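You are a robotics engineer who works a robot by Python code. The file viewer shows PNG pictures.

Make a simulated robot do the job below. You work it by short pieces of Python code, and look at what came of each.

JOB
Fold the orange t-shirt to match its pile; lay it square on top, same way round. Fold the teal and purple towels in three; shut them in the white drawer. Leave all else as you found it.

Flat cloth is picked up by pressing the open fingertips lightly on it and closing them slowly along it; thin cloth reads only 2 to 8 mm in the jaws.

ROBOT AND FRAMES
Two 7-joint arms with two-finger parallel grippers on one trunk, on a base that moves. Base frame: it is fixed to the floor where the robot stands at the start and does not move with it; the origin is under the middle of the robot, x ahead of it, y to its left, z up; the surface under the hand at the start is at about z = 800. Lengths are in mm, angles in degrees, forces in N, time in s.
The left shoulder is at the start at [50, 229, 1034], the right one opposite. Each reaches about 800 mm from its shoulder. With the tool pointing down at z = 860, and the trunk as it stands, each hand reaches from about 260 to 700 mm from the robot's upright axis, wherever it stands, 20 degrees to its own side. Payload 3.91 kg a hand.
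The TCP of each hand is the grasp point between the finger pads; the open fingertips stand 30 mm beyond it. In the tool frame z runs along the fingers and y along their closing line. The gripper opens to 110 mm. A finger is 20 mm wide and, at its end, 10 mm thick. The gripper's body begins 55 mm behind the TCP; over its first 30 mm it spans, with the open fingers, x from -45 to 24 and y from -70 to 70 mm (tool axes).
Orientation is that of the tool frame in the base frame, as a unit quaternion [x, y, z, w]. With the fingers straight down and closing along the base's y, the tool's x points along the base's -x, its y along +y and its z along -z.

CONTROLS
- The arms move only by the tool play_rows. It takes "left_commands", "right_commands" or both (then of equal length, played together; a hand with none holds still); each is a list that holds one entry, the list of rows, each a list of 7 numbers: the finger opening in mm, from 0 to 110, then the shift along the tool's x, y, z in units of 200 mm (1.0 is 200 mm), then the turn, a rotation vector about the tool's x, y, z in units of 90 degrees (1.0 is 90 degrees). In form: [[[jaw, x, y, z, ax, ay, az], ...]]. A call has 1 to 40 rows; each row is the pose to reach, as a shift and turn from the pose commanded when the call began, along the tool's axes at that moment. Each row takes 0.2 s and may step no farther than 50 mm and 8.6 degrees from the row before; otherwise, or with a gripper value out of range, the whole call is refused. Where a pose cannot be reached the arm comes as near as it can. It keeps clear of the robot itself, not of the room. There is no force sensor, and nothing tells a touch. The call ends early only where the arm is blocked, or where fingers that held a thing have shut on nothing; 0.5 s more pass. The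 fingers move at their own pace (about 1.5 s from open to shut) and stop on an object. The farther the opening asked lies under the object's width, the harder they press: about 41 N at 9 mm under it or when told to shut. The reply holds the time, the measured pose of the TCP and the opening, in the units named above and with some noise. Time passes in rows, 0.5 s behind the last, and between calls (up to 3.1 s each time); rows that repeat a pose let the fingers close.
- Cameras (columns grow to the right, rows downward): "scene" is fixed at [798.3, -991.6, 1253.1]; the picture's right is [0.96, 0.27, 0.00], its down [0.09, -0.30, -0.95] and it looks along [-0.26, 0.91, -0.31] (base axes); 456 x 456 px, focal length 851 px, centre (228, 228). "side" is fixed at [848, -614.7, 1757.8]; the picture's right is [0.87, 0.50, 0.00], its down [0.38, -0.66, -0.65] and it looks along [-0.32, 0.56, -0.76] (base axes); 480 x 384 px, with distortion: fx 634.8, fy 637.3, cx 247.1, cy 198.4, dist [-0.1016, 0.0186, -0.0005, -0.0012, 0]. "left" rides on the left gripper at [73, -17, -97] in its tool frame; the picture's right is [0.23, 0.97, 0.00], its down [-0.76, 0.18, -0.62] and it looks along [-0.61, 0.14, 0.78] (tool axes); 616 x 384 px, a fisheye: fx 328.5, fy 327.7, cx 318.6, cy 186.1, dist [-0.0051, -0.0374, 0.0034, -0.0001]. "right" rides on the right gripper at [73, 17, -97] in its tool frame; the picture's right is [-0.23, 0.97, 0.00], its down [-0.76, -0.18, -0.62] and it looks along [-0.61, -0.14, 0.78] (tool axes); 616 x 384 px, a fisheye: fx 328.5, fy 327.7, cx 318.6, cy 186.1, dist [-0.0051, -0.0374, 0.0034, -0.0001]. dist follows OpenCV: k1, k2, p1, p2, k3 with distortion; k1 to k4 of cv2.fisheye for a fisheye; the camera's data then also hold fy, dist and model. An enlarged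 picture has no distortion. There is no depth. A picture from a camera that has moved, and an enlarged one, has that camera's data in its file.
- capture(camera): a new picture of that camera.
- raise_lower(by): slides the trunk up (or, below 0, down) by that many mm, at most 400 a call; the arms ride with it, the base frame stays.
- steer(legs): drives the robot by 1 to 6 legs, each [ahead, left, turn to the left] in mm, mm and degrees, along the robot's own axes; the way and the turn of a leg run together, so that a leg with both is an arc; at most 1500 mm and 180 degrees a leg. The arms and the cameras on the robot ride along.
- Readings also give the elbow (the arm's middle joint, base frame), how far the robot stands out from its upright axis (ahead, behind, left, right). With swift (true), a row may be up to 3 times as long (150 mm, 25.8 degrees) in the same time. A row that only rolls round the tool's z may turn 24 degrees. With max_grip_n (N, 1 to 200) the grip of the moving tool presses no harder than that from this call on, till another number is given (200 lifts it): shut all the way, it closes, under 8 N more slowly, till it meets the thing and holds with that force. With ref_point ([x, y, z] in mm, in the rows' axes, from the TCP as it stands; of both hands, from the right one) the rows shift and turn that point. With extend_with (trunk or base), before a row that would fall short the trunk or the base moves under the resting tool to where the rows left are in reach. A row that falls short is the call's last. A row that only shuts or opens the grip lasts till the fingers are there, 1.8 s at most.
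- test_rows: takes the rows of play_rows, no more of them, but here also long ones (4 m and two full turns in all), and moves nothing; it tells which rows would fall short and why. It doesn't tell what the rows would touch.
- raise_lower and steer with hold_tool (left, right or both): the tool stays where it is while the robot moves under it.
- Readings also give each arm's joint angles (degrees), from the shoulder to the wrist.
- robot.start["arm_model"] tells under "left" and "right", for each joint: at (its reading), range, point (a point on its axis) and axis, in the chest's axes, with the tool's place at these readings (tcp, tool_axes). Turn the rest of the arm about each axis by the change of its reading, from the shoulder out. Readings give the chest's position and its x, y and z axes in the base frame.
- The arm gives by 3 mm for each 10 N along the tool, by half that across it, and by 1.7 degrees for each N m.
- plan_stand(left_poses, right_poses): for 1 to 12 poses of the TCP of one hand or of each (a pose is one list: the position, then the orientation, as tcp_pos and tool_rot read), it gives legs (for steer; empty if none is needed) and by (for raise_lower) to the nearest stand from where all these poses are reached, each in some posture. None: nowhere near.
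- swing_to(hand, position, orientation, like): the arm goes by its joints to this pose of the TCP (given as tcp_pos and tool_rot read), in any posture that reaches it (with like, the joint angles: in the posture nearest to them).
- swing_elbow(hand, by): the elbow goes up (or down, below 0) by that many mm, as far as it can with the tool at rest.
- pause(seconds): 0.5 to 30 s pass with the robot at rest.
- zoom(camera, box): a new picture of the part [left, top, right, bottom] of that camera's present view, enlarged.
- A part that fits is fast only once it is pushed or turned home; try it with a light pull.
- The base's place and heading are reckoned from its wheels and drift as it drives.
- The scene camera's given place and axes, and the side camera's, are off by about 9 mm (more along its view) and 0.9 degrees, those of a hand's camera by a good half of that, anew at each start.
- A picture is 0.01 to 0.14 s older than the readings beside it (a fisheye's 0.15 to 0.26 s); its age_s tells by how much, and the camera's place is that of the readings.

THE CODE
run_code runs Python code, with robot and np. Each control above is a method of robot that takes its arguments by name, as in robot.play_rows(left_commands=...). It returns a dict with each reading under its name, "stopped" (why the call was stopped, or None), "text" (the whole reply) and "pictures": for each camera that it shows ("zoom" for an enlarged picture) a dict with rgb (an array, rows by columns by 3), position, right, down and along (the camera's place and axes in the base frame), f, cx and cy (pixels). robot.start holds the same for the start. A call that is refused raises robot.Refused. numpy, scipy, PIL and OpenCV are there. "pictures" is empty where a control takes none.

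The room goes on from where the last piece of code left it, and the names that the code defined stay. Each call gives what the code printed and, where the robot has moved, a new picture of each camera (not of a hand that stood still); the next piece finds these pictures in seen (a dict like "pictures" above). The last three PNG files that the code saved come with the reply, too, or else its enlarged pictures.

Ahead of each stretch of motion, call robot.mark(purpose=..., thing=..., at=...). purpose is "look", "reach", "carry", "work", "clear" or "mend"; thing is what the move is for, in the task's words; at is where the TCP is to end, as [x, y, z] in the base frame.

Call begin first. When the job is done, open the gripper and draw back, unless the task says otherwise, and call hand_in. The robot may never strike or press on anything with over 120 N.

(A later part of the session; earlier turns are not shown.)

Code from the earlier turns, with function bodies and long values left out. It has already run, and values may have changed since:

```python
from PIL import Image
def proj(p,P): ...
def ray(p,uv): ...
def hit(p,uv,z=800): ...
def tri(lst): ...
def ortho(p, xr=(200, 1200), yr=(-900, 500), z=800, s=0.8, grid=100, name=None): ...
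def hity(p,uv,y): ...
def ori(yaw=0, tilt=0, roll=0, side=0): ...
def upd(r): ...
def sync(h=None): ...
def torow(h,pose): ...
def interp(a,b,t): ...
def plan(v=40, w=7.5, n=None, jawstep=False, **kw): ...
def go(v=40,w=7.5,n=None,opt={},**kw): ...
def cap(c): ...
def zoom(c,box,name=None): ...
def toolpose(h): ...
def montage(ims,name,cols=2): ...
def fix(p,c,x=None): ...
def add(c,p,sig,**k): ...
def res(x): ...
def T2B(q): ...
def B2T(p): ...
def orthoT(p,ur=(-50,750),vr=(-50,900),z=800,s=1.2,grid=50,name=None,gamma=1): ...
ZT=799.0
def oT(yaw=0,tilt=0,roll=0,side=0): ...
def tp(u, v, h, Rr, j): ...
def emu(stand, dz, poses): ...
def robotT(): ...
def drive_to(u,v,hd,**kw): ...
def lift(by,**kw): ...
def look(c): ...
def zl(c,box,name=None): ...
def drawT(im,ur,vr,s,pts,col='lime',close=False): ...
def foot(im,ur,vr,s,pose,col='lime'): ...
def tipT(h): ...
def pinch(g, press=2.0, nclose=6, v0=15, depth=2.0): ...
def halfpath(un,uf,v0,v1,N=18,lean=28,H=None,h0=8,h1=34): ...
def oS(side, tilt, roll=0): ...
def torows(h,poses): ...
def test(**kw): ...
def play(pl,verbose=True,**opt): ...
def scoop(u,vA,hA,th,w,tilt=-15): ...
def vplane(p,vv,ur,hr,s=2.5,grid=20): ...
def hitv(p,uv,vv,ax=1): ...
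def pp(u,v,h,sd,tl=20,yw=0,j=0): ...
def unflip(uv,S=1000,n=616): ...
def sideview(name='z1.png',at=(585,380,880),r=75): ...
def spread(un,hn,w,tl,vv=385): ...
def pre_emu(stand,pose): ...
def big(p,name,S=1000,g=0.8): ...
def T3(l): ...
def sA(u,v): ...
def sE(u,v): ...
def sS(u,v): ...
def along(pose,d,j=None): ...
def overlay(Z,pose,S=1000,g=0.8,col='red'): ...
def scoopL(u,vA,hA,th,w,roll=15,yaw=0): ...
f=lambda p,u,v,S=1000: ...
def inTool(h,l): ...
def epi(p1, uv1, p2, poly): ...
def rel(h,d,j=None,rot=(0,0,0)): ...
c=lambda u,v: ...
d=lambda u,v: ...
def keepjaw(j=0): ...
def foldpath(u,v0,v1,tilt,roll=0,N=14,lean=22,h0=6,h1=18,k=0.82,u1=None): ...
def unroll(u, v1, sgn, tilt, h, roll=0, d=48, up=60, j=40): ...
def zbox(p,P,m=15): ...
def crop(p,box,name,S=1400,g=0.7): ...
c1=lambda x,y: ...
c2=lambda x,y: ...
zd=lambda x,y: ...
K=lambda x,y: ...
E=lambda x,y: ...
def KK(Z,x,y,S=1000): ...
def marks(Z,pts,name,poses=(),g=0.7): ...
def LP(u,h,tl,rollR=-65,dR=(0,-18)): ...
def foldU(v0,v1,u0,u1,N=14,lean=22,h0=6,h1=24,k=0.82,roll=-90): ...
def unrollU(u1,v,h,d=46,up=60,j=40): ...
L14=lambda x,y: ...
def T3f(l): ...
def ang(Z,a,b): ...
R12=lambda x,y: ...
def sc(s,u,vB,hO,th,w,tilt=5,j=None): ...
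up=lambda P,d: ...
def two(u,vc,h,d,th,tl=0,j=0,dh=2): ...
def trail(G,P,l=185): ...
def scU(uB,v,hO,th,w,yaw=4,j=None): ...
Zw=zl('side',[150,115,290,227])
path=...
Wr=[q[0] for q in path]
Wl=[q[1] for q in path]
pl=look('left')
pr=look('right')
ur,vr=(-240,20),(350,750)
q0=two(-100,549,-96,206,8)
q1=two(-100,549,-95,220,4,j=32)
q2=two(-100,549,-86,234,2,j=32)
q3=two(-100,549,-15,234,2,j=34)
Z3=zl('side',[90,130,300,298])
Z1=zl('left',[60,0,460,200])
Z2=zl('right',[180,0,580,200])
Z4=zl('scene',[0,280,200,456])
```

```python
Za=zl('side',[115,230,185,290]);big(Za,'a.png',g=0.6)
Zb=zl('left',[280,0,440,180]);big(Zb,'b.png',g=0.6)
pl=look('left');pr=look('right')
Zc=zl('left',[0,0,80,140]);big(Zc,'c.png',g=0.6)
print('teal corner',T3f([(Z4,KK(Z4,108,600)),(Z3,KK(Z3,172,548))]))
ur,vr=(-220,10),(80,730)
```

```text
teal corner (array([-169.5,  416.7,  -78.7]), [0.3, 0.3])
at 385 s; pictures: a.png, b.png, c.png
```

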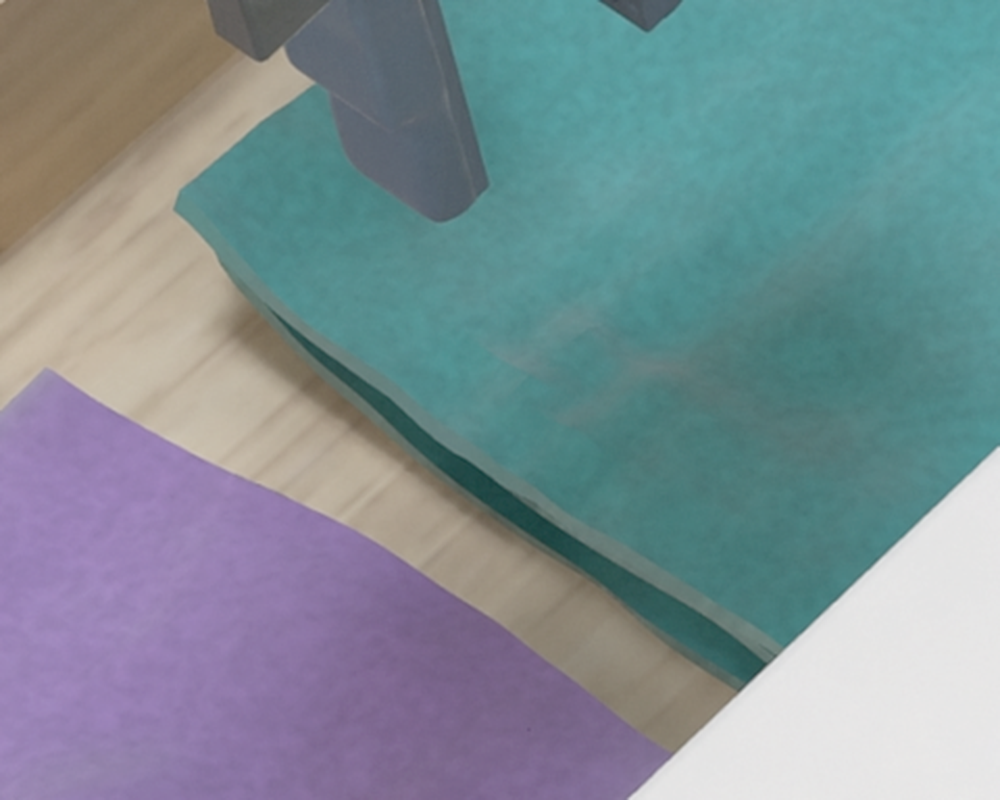

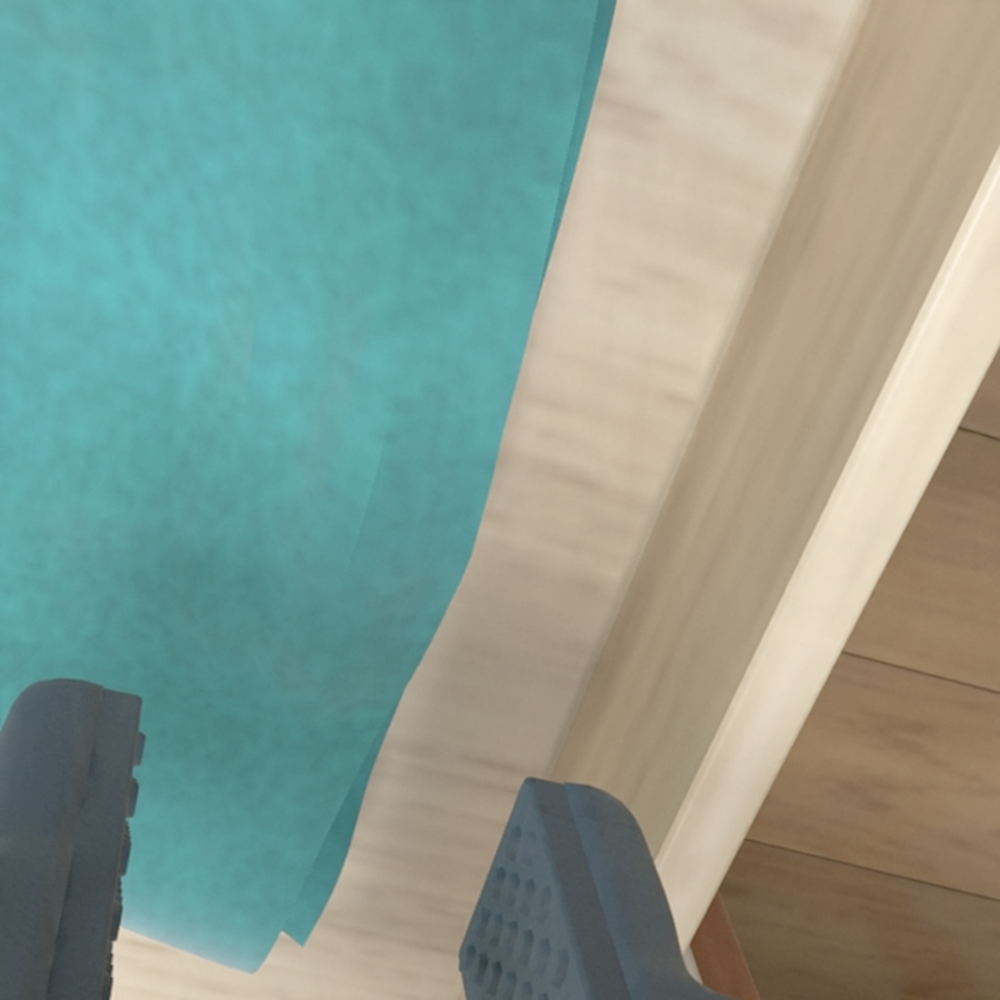

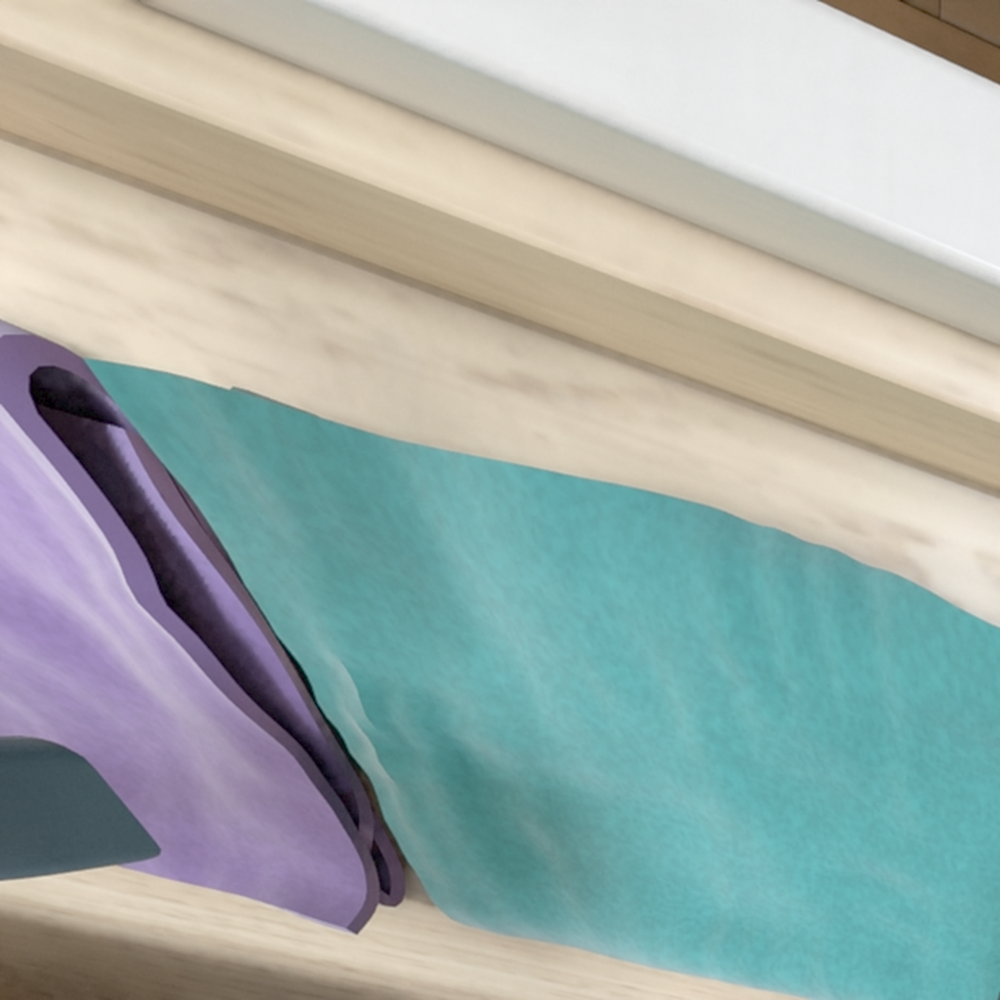

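```python
Za=zl('scene',[15,362,75,412]);big(Za,'a.png',g=0.5)
Zb=zl('side',[130,245,175,285]);big(Zb,'b.png',g=0.45)
Zc=zl('right',[225,0,345,120]);big(Zc,'c.png',g=0.5)
```

```text
at 385 s; pictures: a.png, b.png, c.png
```

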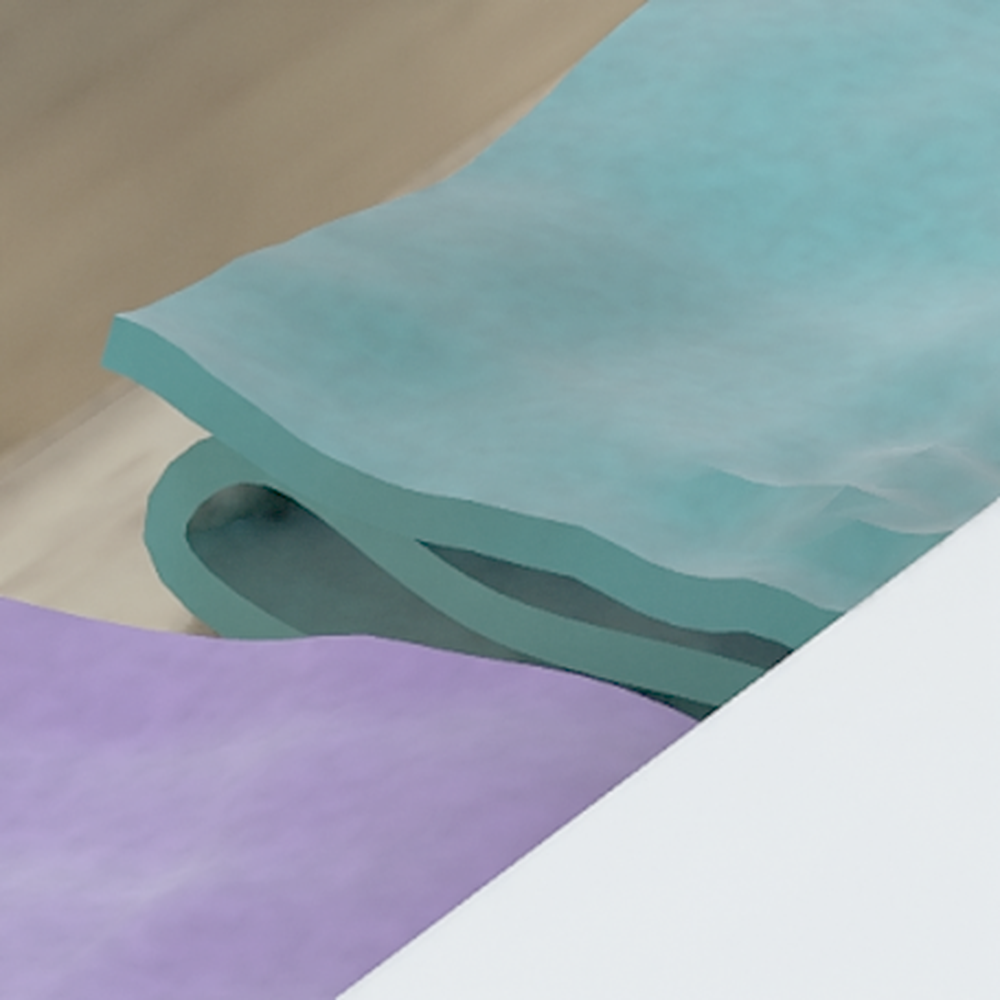

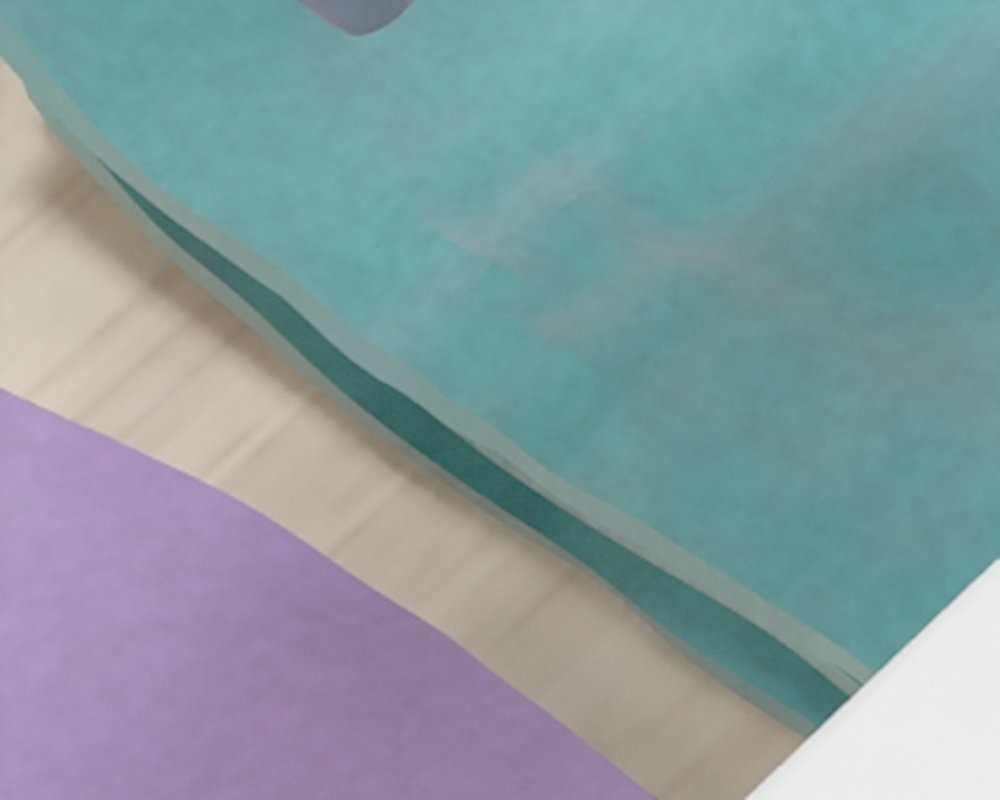

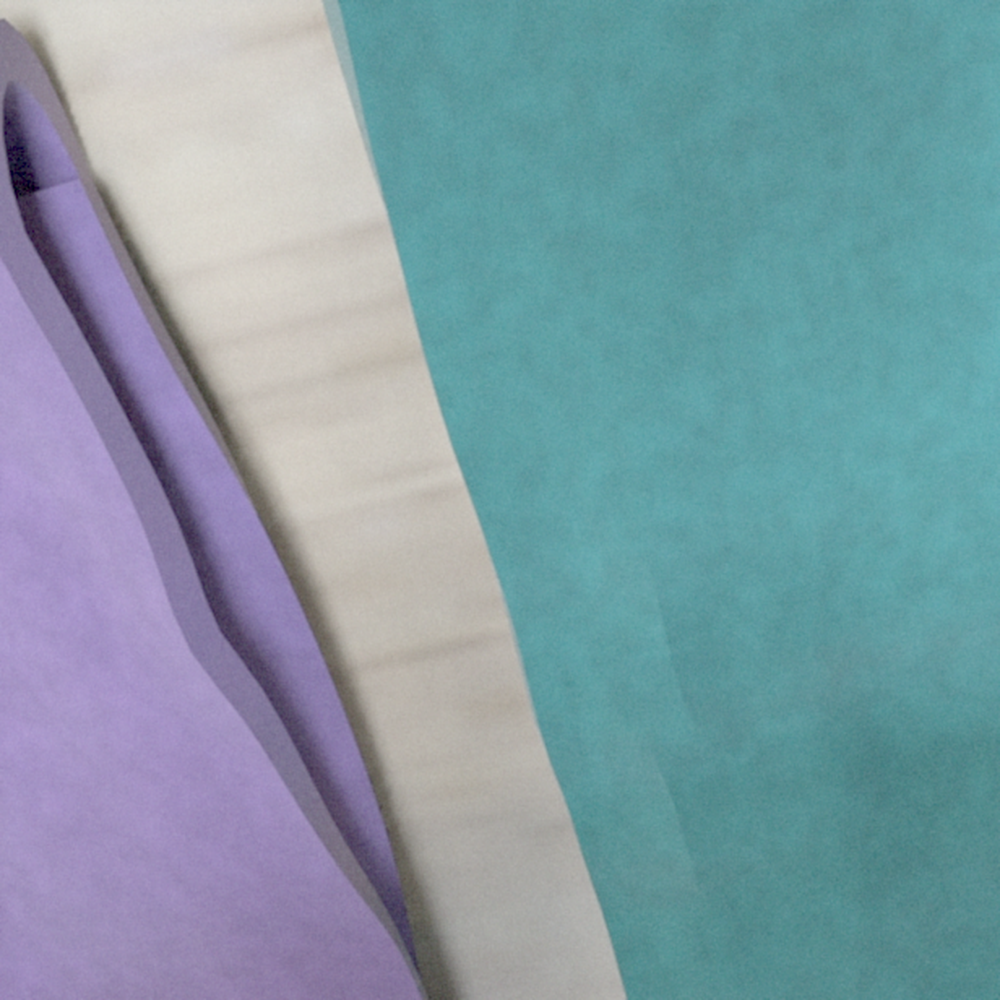

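```python
Rk=oT(tilt=66)
st_=(-660,528,0)
Wr=[tp(-322,420,-30,oT(tilt=30),46),tp(-285,406,-68,oT(tilt=58),50)]
print(test(right=emu(st_,0,Wr+[tp(-232,406,-85,Rk,50),tp(48,402,-85,Rk,50)]))[:400])
robot.mark(purpose='reach',thing='white drawer',at=[float(x) for x in tp(-232,406,-85,Rk,50)[0]])
drive_to(*st_);keepjaw(34)
print(tipT('right'),tipT('left'))
print(test(right=Wr)[:300])
```

```text
right hand would fall short: row 2, 3, 4 (row 2: joint 3, 5 at its end (1 is at the shoulder); short by 34.0 mm and 17.0 degrees; another posture of the arm reaches the last pose; with extend_with the robot looks for a place from which the rows are in reach)
drive None [-6.666e+02  5.292e+02 -4.000e-01] t 387.1
[-337.4  431.8  -15. ] [-336.6  665.3  -13.5]
right hand would fall short: row 2 (row 2: joint 3, 5 at its end (1 is at the shoulder); short by 34.0 mm and 17.0 degrees; another posture of the arm reaches the last pose; with extend_with the robot looks for a place from which the rows are in reach)
at 387 s; pictures: scene, right, left, side
```

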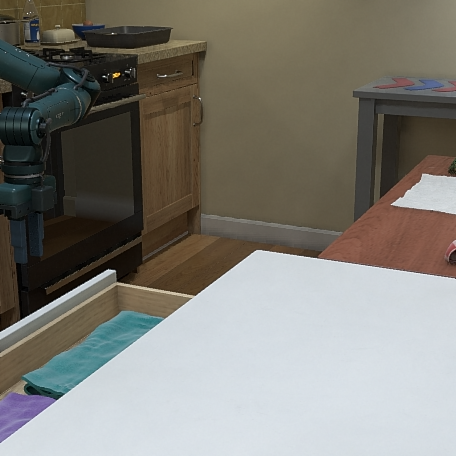

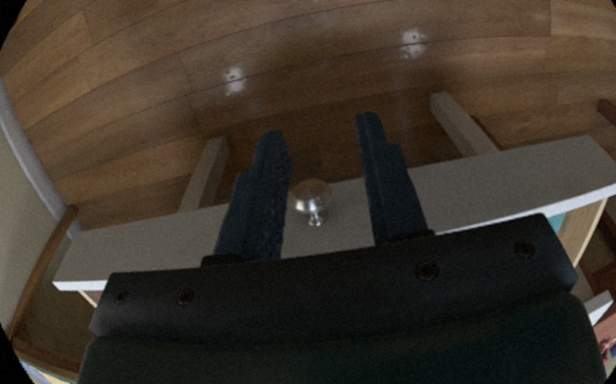

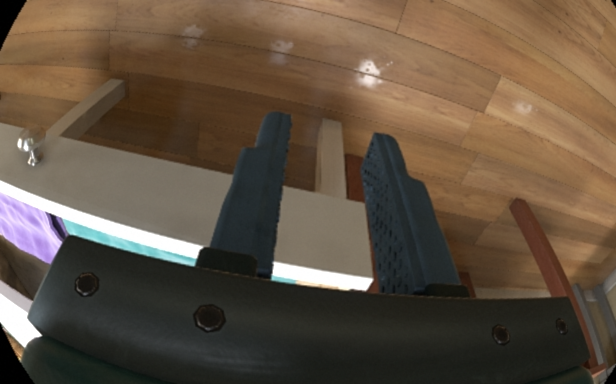

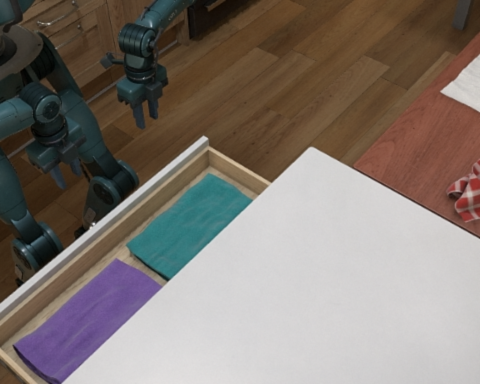

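```python
Za=zl('right',[280,165,345,235]);Zb=zl('left',[0,115,65,180])
montage([Image.fromarray((255*(z_['rgb']/255.)**0.6).astype(np.uint8)) for z_ in (Za,Zb)],'m.png')
for yw in (0,10,20):
  for t0,t1 in ((30,55),(38,60),(45,62)):
    W_=[tp(-275,412,-55,oT(yaw=yw,tilt=t0-8,roll=-yw*0.6),50)]+[tp(u,405,-84,oT(yaw=yw*(1-f_*0.7),tilt=t0+(t1-t0)*f_,roll=-yw*0.6*(1-f_*0.7)),50) for u,f_ in ((-235,0),(-140,0.35),(-50,0.75),(0,1),(50,1))]
    print(yw,t0,t1,test(right=W_)[:130])
```

```text
0 30 55 every row is in reach
0 38 60 right hand would fall short: row 4, 5 (row 4: joint 3, 5 at its end (1 is at the shoulder); short by 64.0 mm and 7.0 degrees; anot
0 45 62 right hand would fall short: row 2, 3, 4, 5, 6 (row 2: joint 3, 5 at its end (1 is at the shoulder); short by 25.0 mm and 4.0 degr
10 30 55 right hand would fall short: row 4, 5 (row 4: joint 3, 5 at its end (1 is at the shoulder); short by 23.0 mm and 3.0 degrees; anot
10 38 60 right hand would fall short: row 2, 3, 4, 5, 6 (row 2: joint 5 at its end (1 is at the shoulder); short by 31.0 mm and 5.0 degrees
10 45 62 right hand would fall short: row 1, 2, 3, 4, 5, 6 (row 1: joint 5 at its end (1 is at the shoulder); short by 6.0 mm and 3.0 degre
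20 30 55 right hand would fall short: row 4, 5, 6 (row 4: joint 5 at its end (1 is at the shoulder); short by 61.0 mm and 8.0 degrees; anot
20 38 60 right hand would fall short: row 2, 3, 4, 5, 6 (row 2: joint 5 at its end (1 is at the shoulder); short by 32.0 mm and 5.0 degrees
20 45 62 right hand would fall short: row 1, 2, 3, 4, 5, 6 (row 1: joint 5 at its end (1 is at the shoulder); short by 9.0 mm and 5.0 degre
at 387 s; pictures: scene, side, m.png
```

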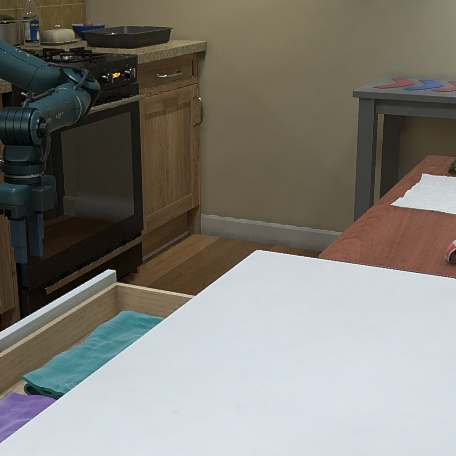

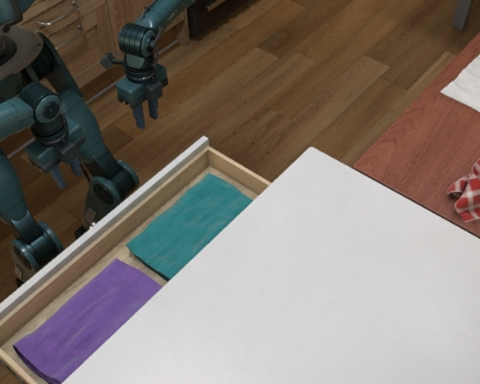

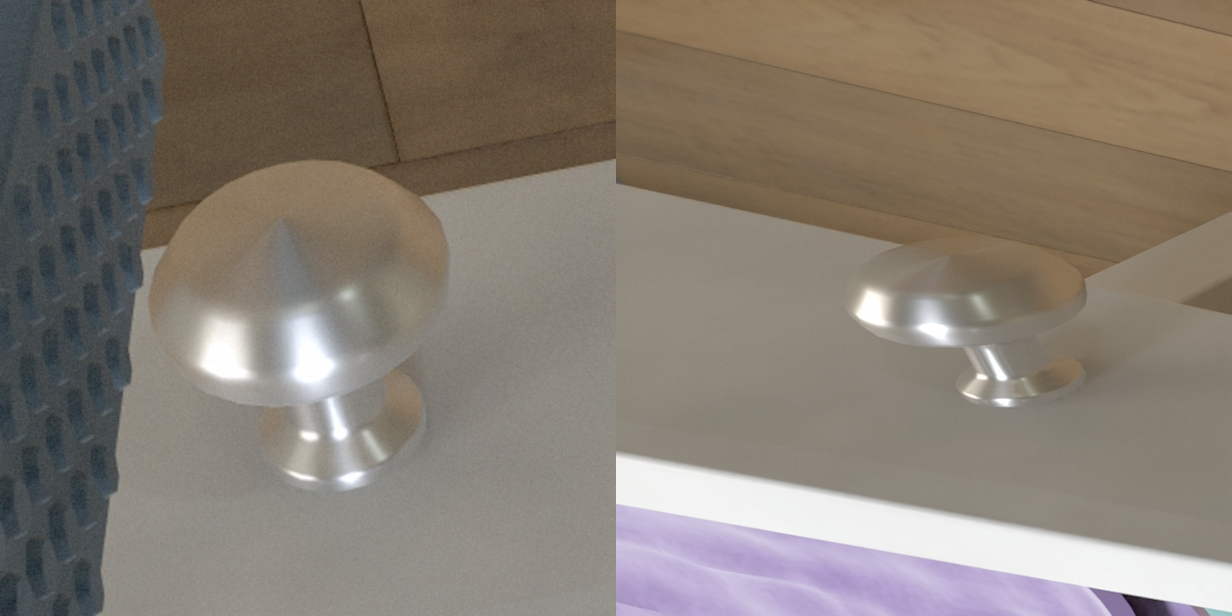

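```python
print('apex',T3f([(Za,(281,220)),(Zb,(332,256))]),'base',T3f([(Za,(342,428)),(Zb,(404,380))]))
pr=look('right');pl=look('left')
print('front top edge',[B2T(hit(pr,q,ZT-39)).round() for q in [(54,281)]],[B2T(hit(pl,q,ZT-39)).round() for q in [(371,279),(200,246),(60,205)]])
def pushpath(uF,v0,v1,t0=30,t1=56,yw=0):
    out=[]
    for uf,f_ in ((uF,0),(uF+90,0.25),(uF+180,0.62),(uF+235,0.92),(uF+262,1)):
        t_=t0+(t1-t0)*f_;out.append(tp(uf-10*np.cos(np.radians(t_)),v0+(v1-v0)*(uf-uF)/268,-90,oT(yaw=yw,tilt=t_),50))
    return out
for yw in (0,-8):
    for t1 in (56,60):
        W_=pushpath(-227,406,402,t1=t1,yw=yw);print(yw,t1,test(right=[tp(-280,412,-55,oT(tilt=22),50)]+W_+[tp(48,402,-90,oT(yaw=yw,tilt=t1),50)])[:130])
```

```text
apex (array([-262.6,  408.2,  -77.3]), [1.0, 1.0]) base (array([-231. ,  407.9,  -77.1]), [1.5, 1.5])
front top edge [array([-233.,  100.,  760.])] [array([-219.,  728.,  760.]), array([-221.,  602.,  760.]), array([-222.,  473.,  760.])]
0 56 every row is in reach
0 60 right hand would fall short: row 5, 6, 7 (row 5: joint 3, 5 at its end (1 is at the shoulder); short by 34.0 mm and 6.0 degrees; a
-8 56 every row is in reach
-8 60 every row is in reach
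at 387 s; pictures: scene, side
```

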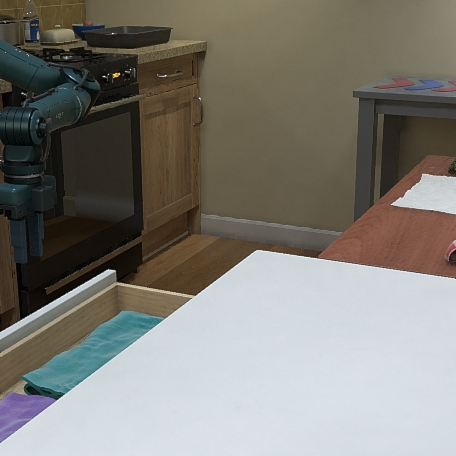

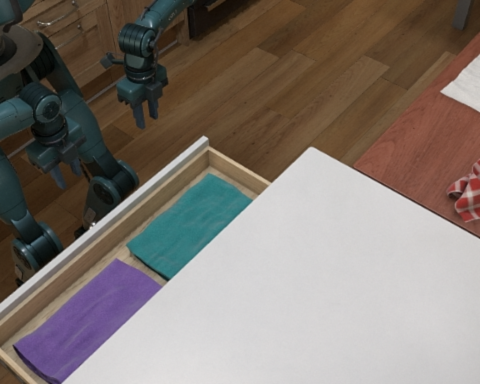

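```python
def pp(uf,t_,yw=-4): return tp(uf-10*np.cos(np.radians(t_)),408-5.5*(uf+229)/268,-89,oT(yaw=yw,tilt=t_),54)
Wr=[tp(-290,412,-62,oT(yaw=-2,tilt=22),54),pp(-240,30)]
Wp=[pp(-222,31),pp(-140,37),pp(-50,46),pp(5,54),pp(30,57),pp(47,57)]
print(test(right=Wr+Wp)[:200])
go(v=[25,16],right=Wr)
robot.mark(purpose='work',thing='white drawer',at=[float(x) for x in pp(39,57)[0]])
go(v=[9,22,22,18,10,6,5],n=[0]*6+[2],right=Wp+[None])
pr=look('right');big(pr,'r.png',S=1400,g=0.6)
Zs=zl('left',[0,100,400,330]);big(Zs,'l.png',g=0.6)
```

```text
every row is in reach
right tip [-249.3  408.2  -89.1] err [-0.5 -0.   0. ] 0.3 open 54.2 J [58.8, 34.3, -106.6, 110.8, -159.7, 73.4, -79.0]
t 388.7
right tip [ 37.3 403.9 -88.4] err [-4.   1.8  0.7] 0.7 open 53.5 J [70.6, 3.1, -136.2, 43.7, -163.7, 34.4, -55.4]
t 392.9
at 393 s; pictures: scene, right, side, r.png, l.png
```

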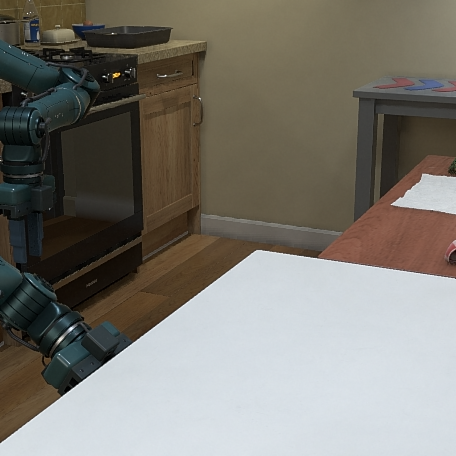

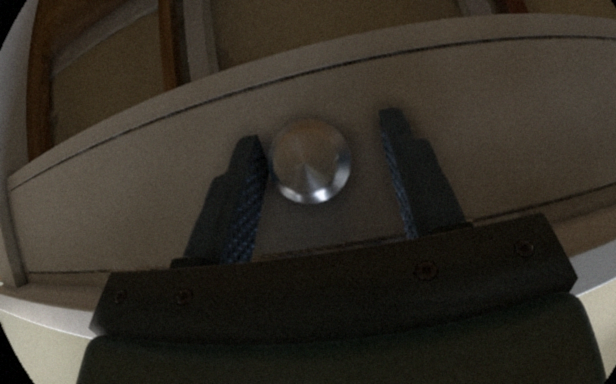

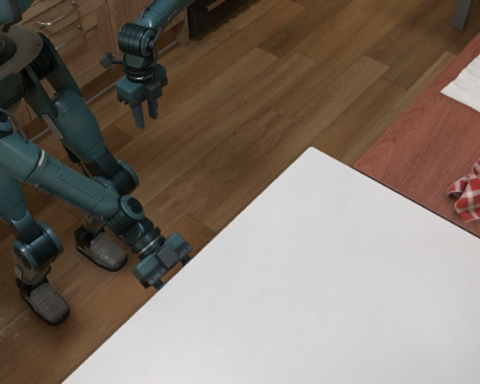

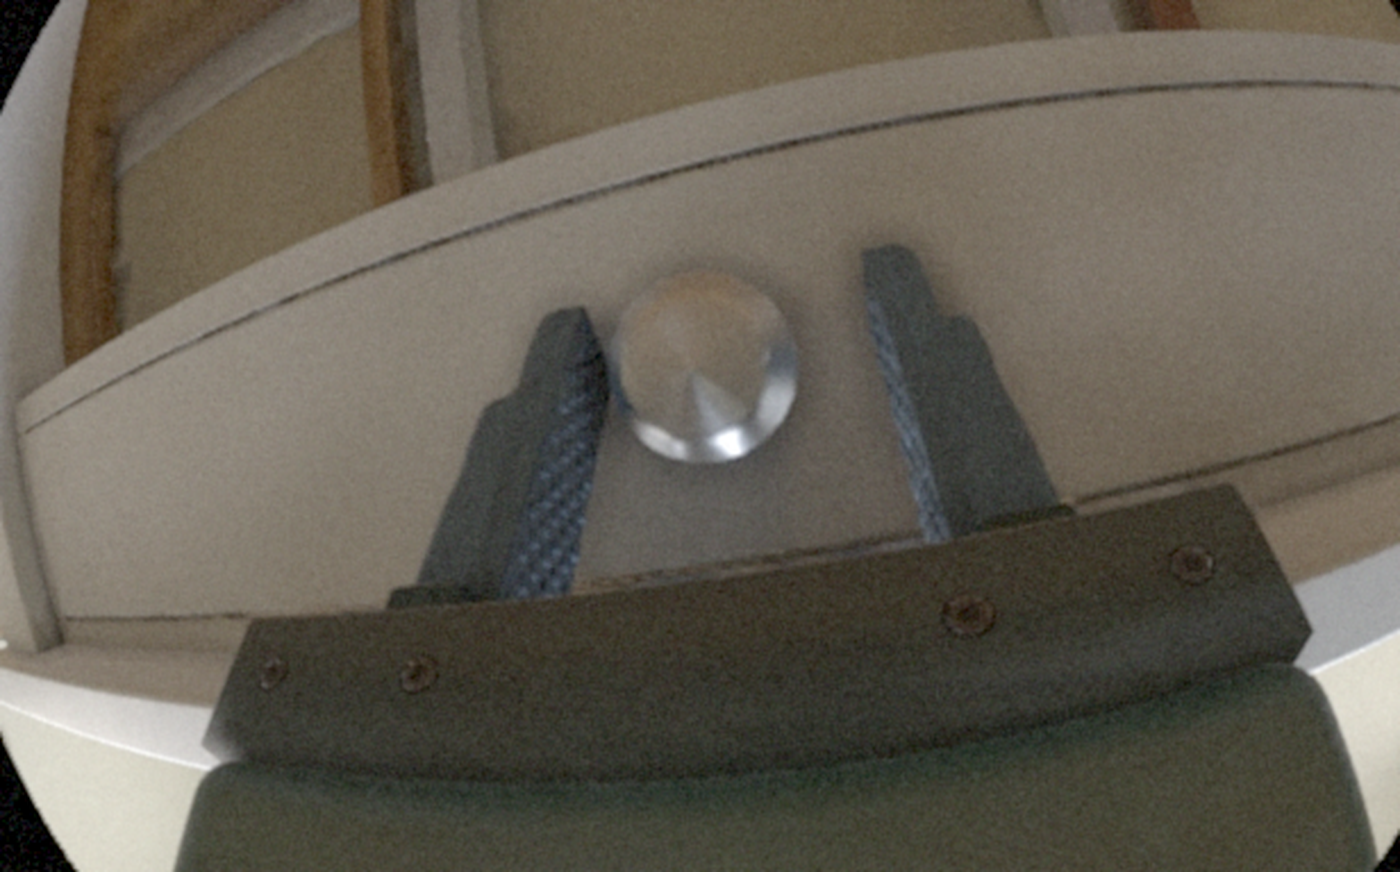

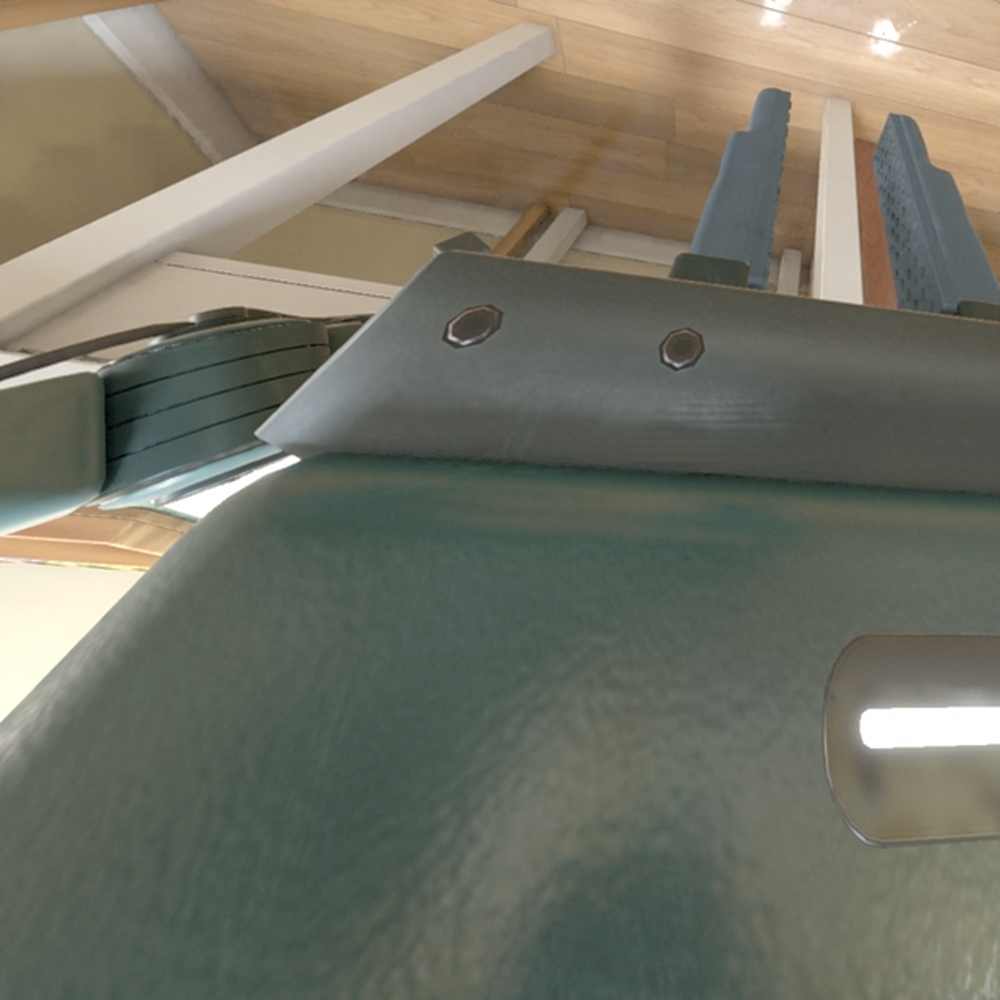

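```python
print(tipT('right'))
from PIL import Image
for c in ('right','scene','side'):
    p=robot.capture(camera=c)['pictures'][c]
    Image.fromarray(p['rgb']).resize((p['rgb'].shape[1]*2,p['rgb'].shape[0]*2),Image.LANCZOS).save(f'chk_{c}.png')
```

```text
[ 37.3 403.9 -88.4]
at 393 s; pictures: chk_right.png, chk_scene.png, chk_side.png
```

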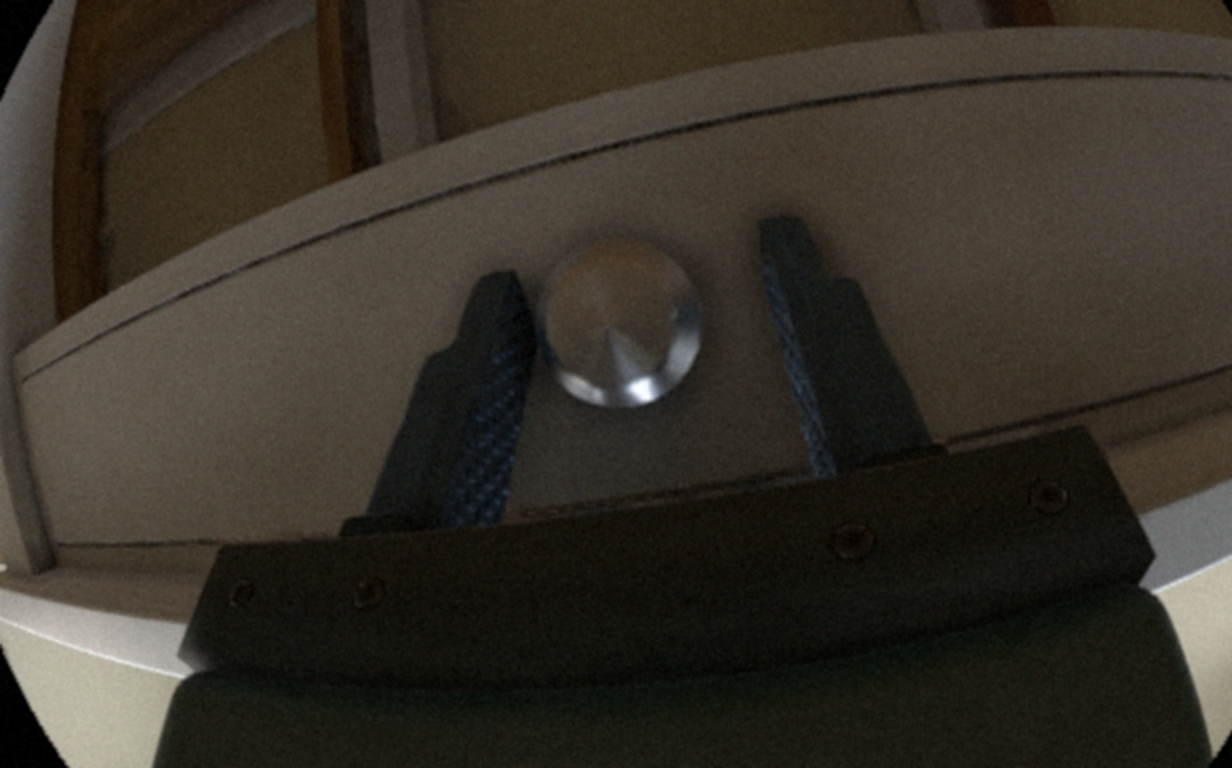

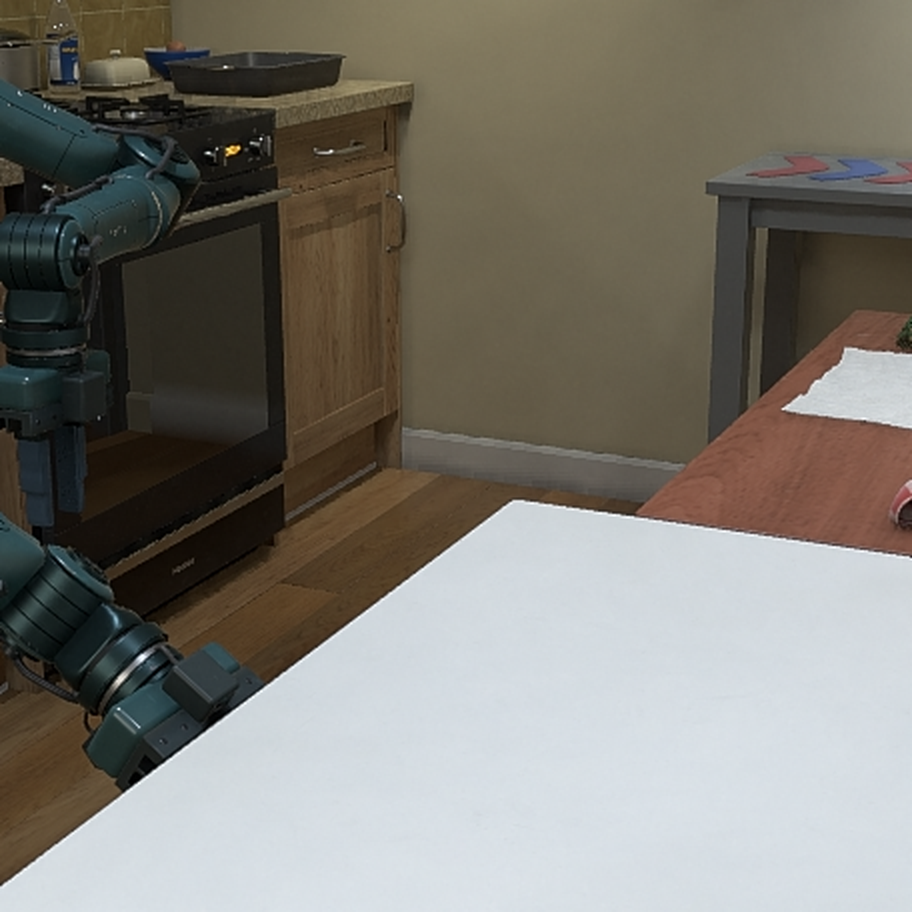

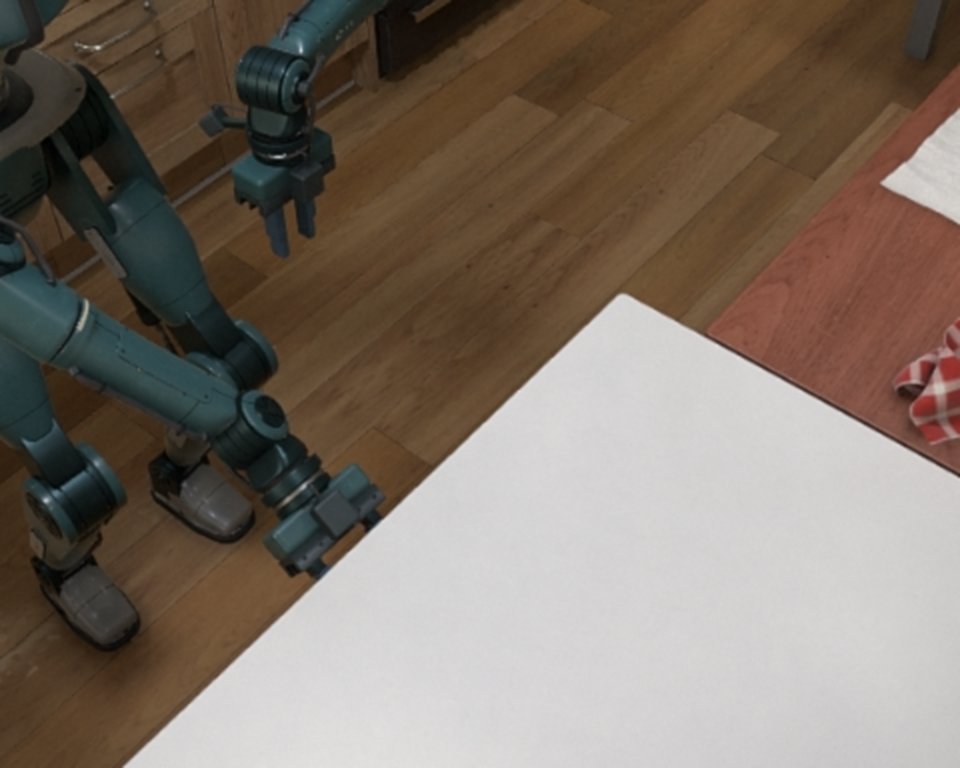

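```python
ims=[]
for box in ([0,150,110,300],[470,0,616,110],[460,150,616,260]):
    p=robot.zoom(camera='right',box=box)['pictures']['zoom']
    a=np.clip((p['rgb']/255.)**0.6*255*1.15,0,255).astype(np.uint8)
    ims.append(a)
for i,a in enumerate(ims): Image.fromarray(a).save(f'z{i}.png')
print([a.shape for a in ims])
```

```text
[(616, 616, 3), (616, 616, 3), (616, 616, 3)]
at 393 s; pictures: z0.png, z1.png, z2.png
```

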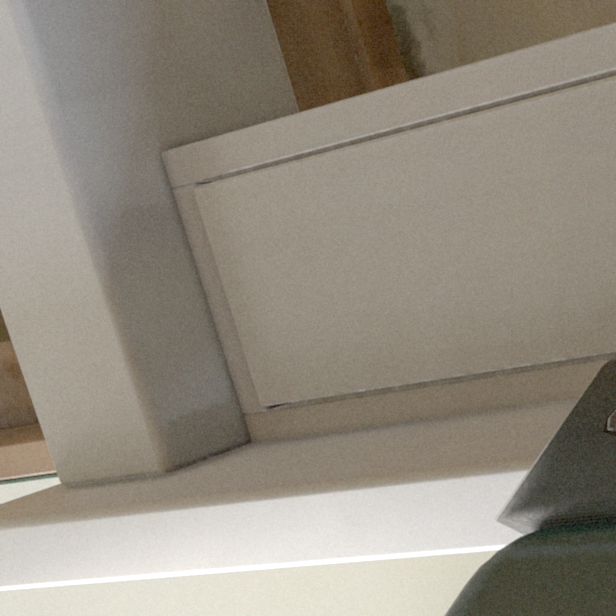

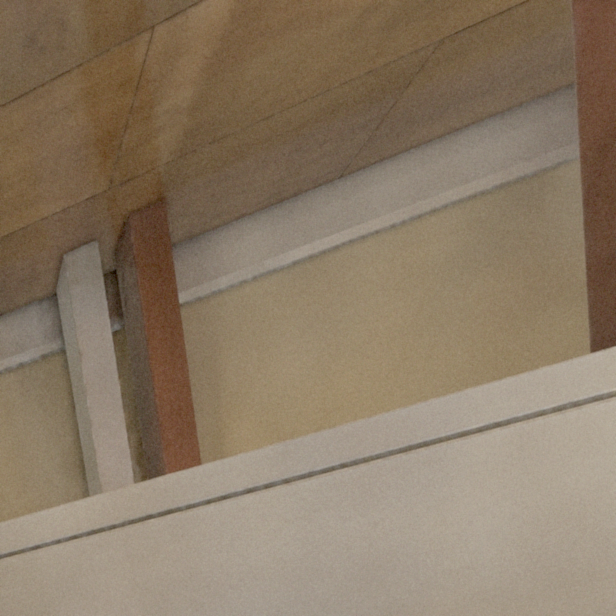

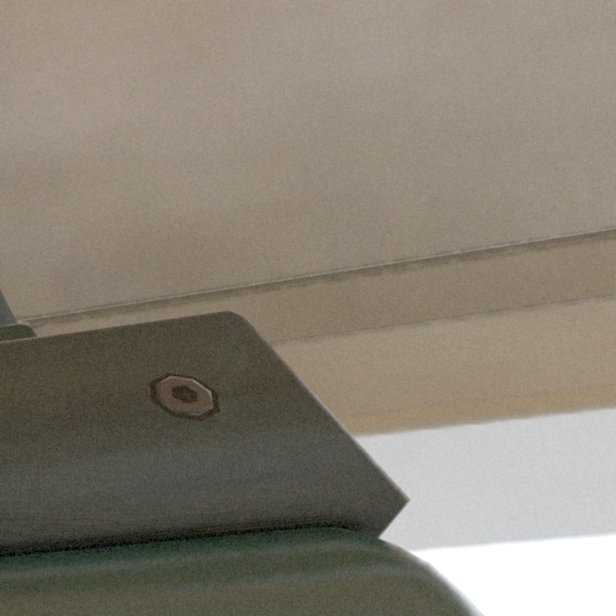

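```python
print(test(right=[pp(51,57)]))
P=pp(51,57)
robot.mark(purpose='work',thing='white drawer',at=[float(x) for x in P[0]])
r=go(v=10,right=[P])
print(tipT('right'))
p=robot.zoom(camera='right',box=[0,150,110,300])['pictures']['zoom']
Image.fromarray(np.clip((p['rgb']/255.)**0.6*255*1.15,0,255).astype(np.uint8)).save('z0b.png')
way=[pp(5,54), tp(-90,403,-60,oT(yaw=-4,tilt=40),60), tp(-200,380,30,oT(yaw=-2,tilt=22),70), tp(-260,360,60,oT(tilt=12),70)]
print(test(right=way))
```

```text
every row is in reach
right tip [ 37.5 403.9 -88.4] err [-7.8  2.4  0.7] 0.9 open 53.5 J [70.3, 3.0, -136.2, 42.9, -163.5, 33.6, -55.7]
t 393.4
[ 37.5 403.9 -88.4]
every row is in reach
at 393 s; pictures: scene, side, z0b.png
```

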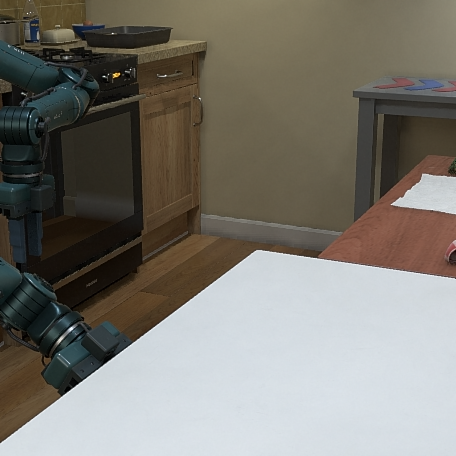

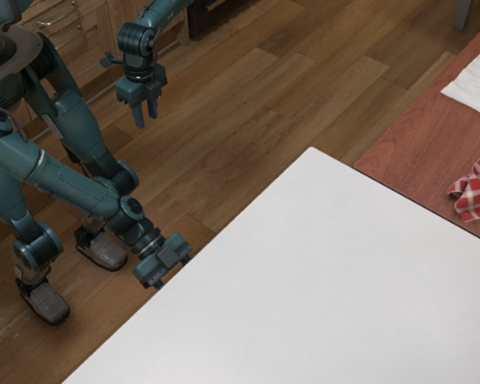

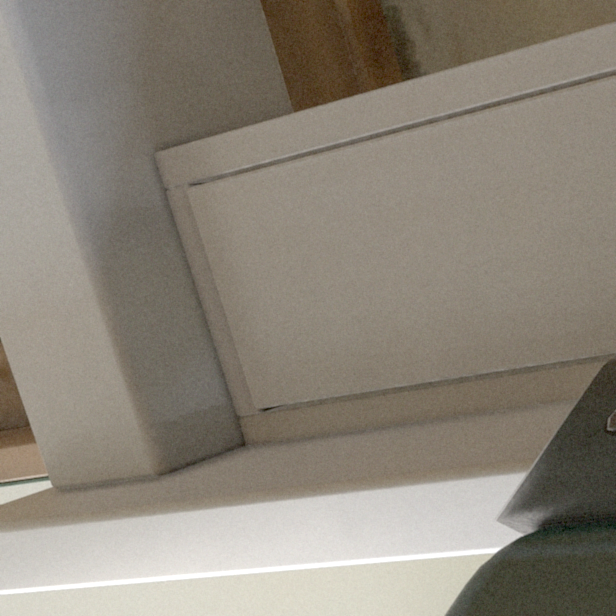

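```python
w0=pp(5,54); w0=(w0[0],w0[1],66)
way=[w0, tp(-90,403,-60,oT(yaw=-4,tilt=40),72), tp(-200,380,30,oT(yaw=-2,tilt=22),72), tp(-260,360,60,oT(tilt=12),72)]
t=test(right=way); print(t)
if t.startswith('every'):
    robot.mark(purpose='clear',thing='white drawer',at=[float(x) for x in way[-1][0]])
    r=go(v=35,right=way)
    print(r['stopped'] if isinstance(r,dict) else r)
print(tipT('right'),tipT('left'))
```

```text
every row is in reach
right tip [-259.5  359.9   59.5] err [ 0.5 -0.1 -0.5] 0.1 open 71.8 J [104.3, 42.7, -123.7, 123.5, -107.7, 62.6, -95.6]
t 396.8
None
[-259.5  359.9   59.5] [-337.   665.3  -13.5]
at 397 s; pictures: scene, right, side
```

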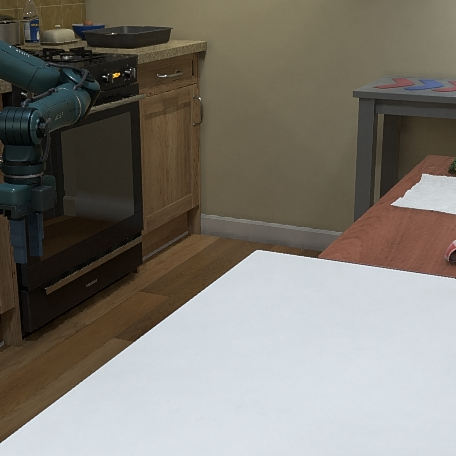

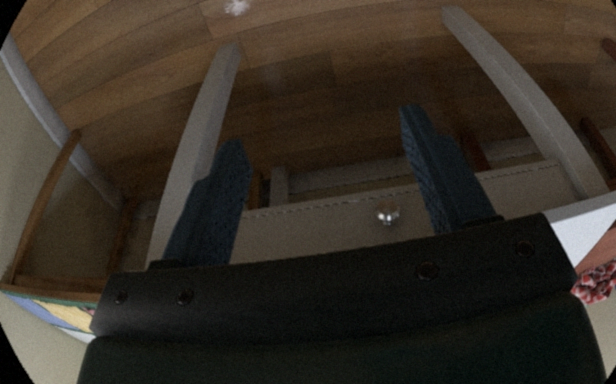

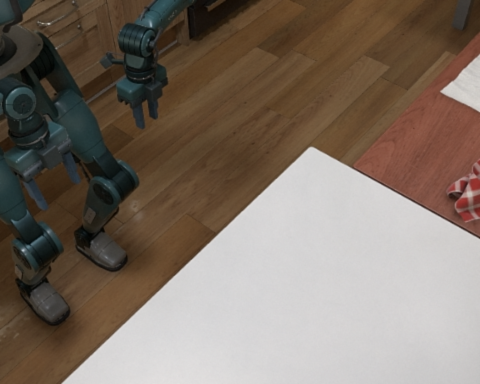

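```python
pts=[(503,212,60),(503,448,60),(678,212,60),(678,448,60),(7,800,0),(7,400,0)]
for c in ('scene','side','left','right'):
    p=robot.capture(camera=c)['pictures'][c]
    out=[]
    for u,v,h in pts:
        X=np.array(T2B([u,v,ZT+h]))-np.array(p['position'])
        x,y,z=X@np.array(p['right']),X@np.array(p['down']),X@np.array(p['along'])
        if c in('left','right'):
            th=np.arctan2(np.hypot(x,y),z); k=th/np.hypot(x,y)
            out.append((int(p['cx']+p['f']*x*k),int(p['cy']+p['f']*y*k)))
        else: out.append((int(p['cx']+p['f']*x/z),int(p['cy']+p['f']*y/z)))
    print(c,p['rgb'].shape,out)
    if c=='left': Image.fromarray(np.clip((p['rgb']/255.)**0.7*255,0,255).astype(np.uint8)).resize((1232,768)).save('l.png')
p=robot.zoom(camera='right',box=[230,130,600,280])['pictures']['zoom']
Image.fromarray(np.clip((p['rgb']/255.)**0.6*255*1.1,0,255).astype(np.uint8)).save('zr.png')
```

```text
scene (456, 456, 3) [(544, 487), (567, 359), (814, 551), (769, 395), (252, 242), (122, 341)]
side (384, 480, 3) [(357, 552), (444, 409), (487, 658), (563, 489), (302, 151), (174, 275)]
left (384, 616, 3) [(73, 406), (154, 436), (95, 418), (165, 443), (359, 400), (65, 333)]
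right (384, 616, 3) [(328, 373), (421, 360), (339, 378), (417, 368), (641, 199), (397, 261)]
at 397 s; pictures: l.png, zr.png
```

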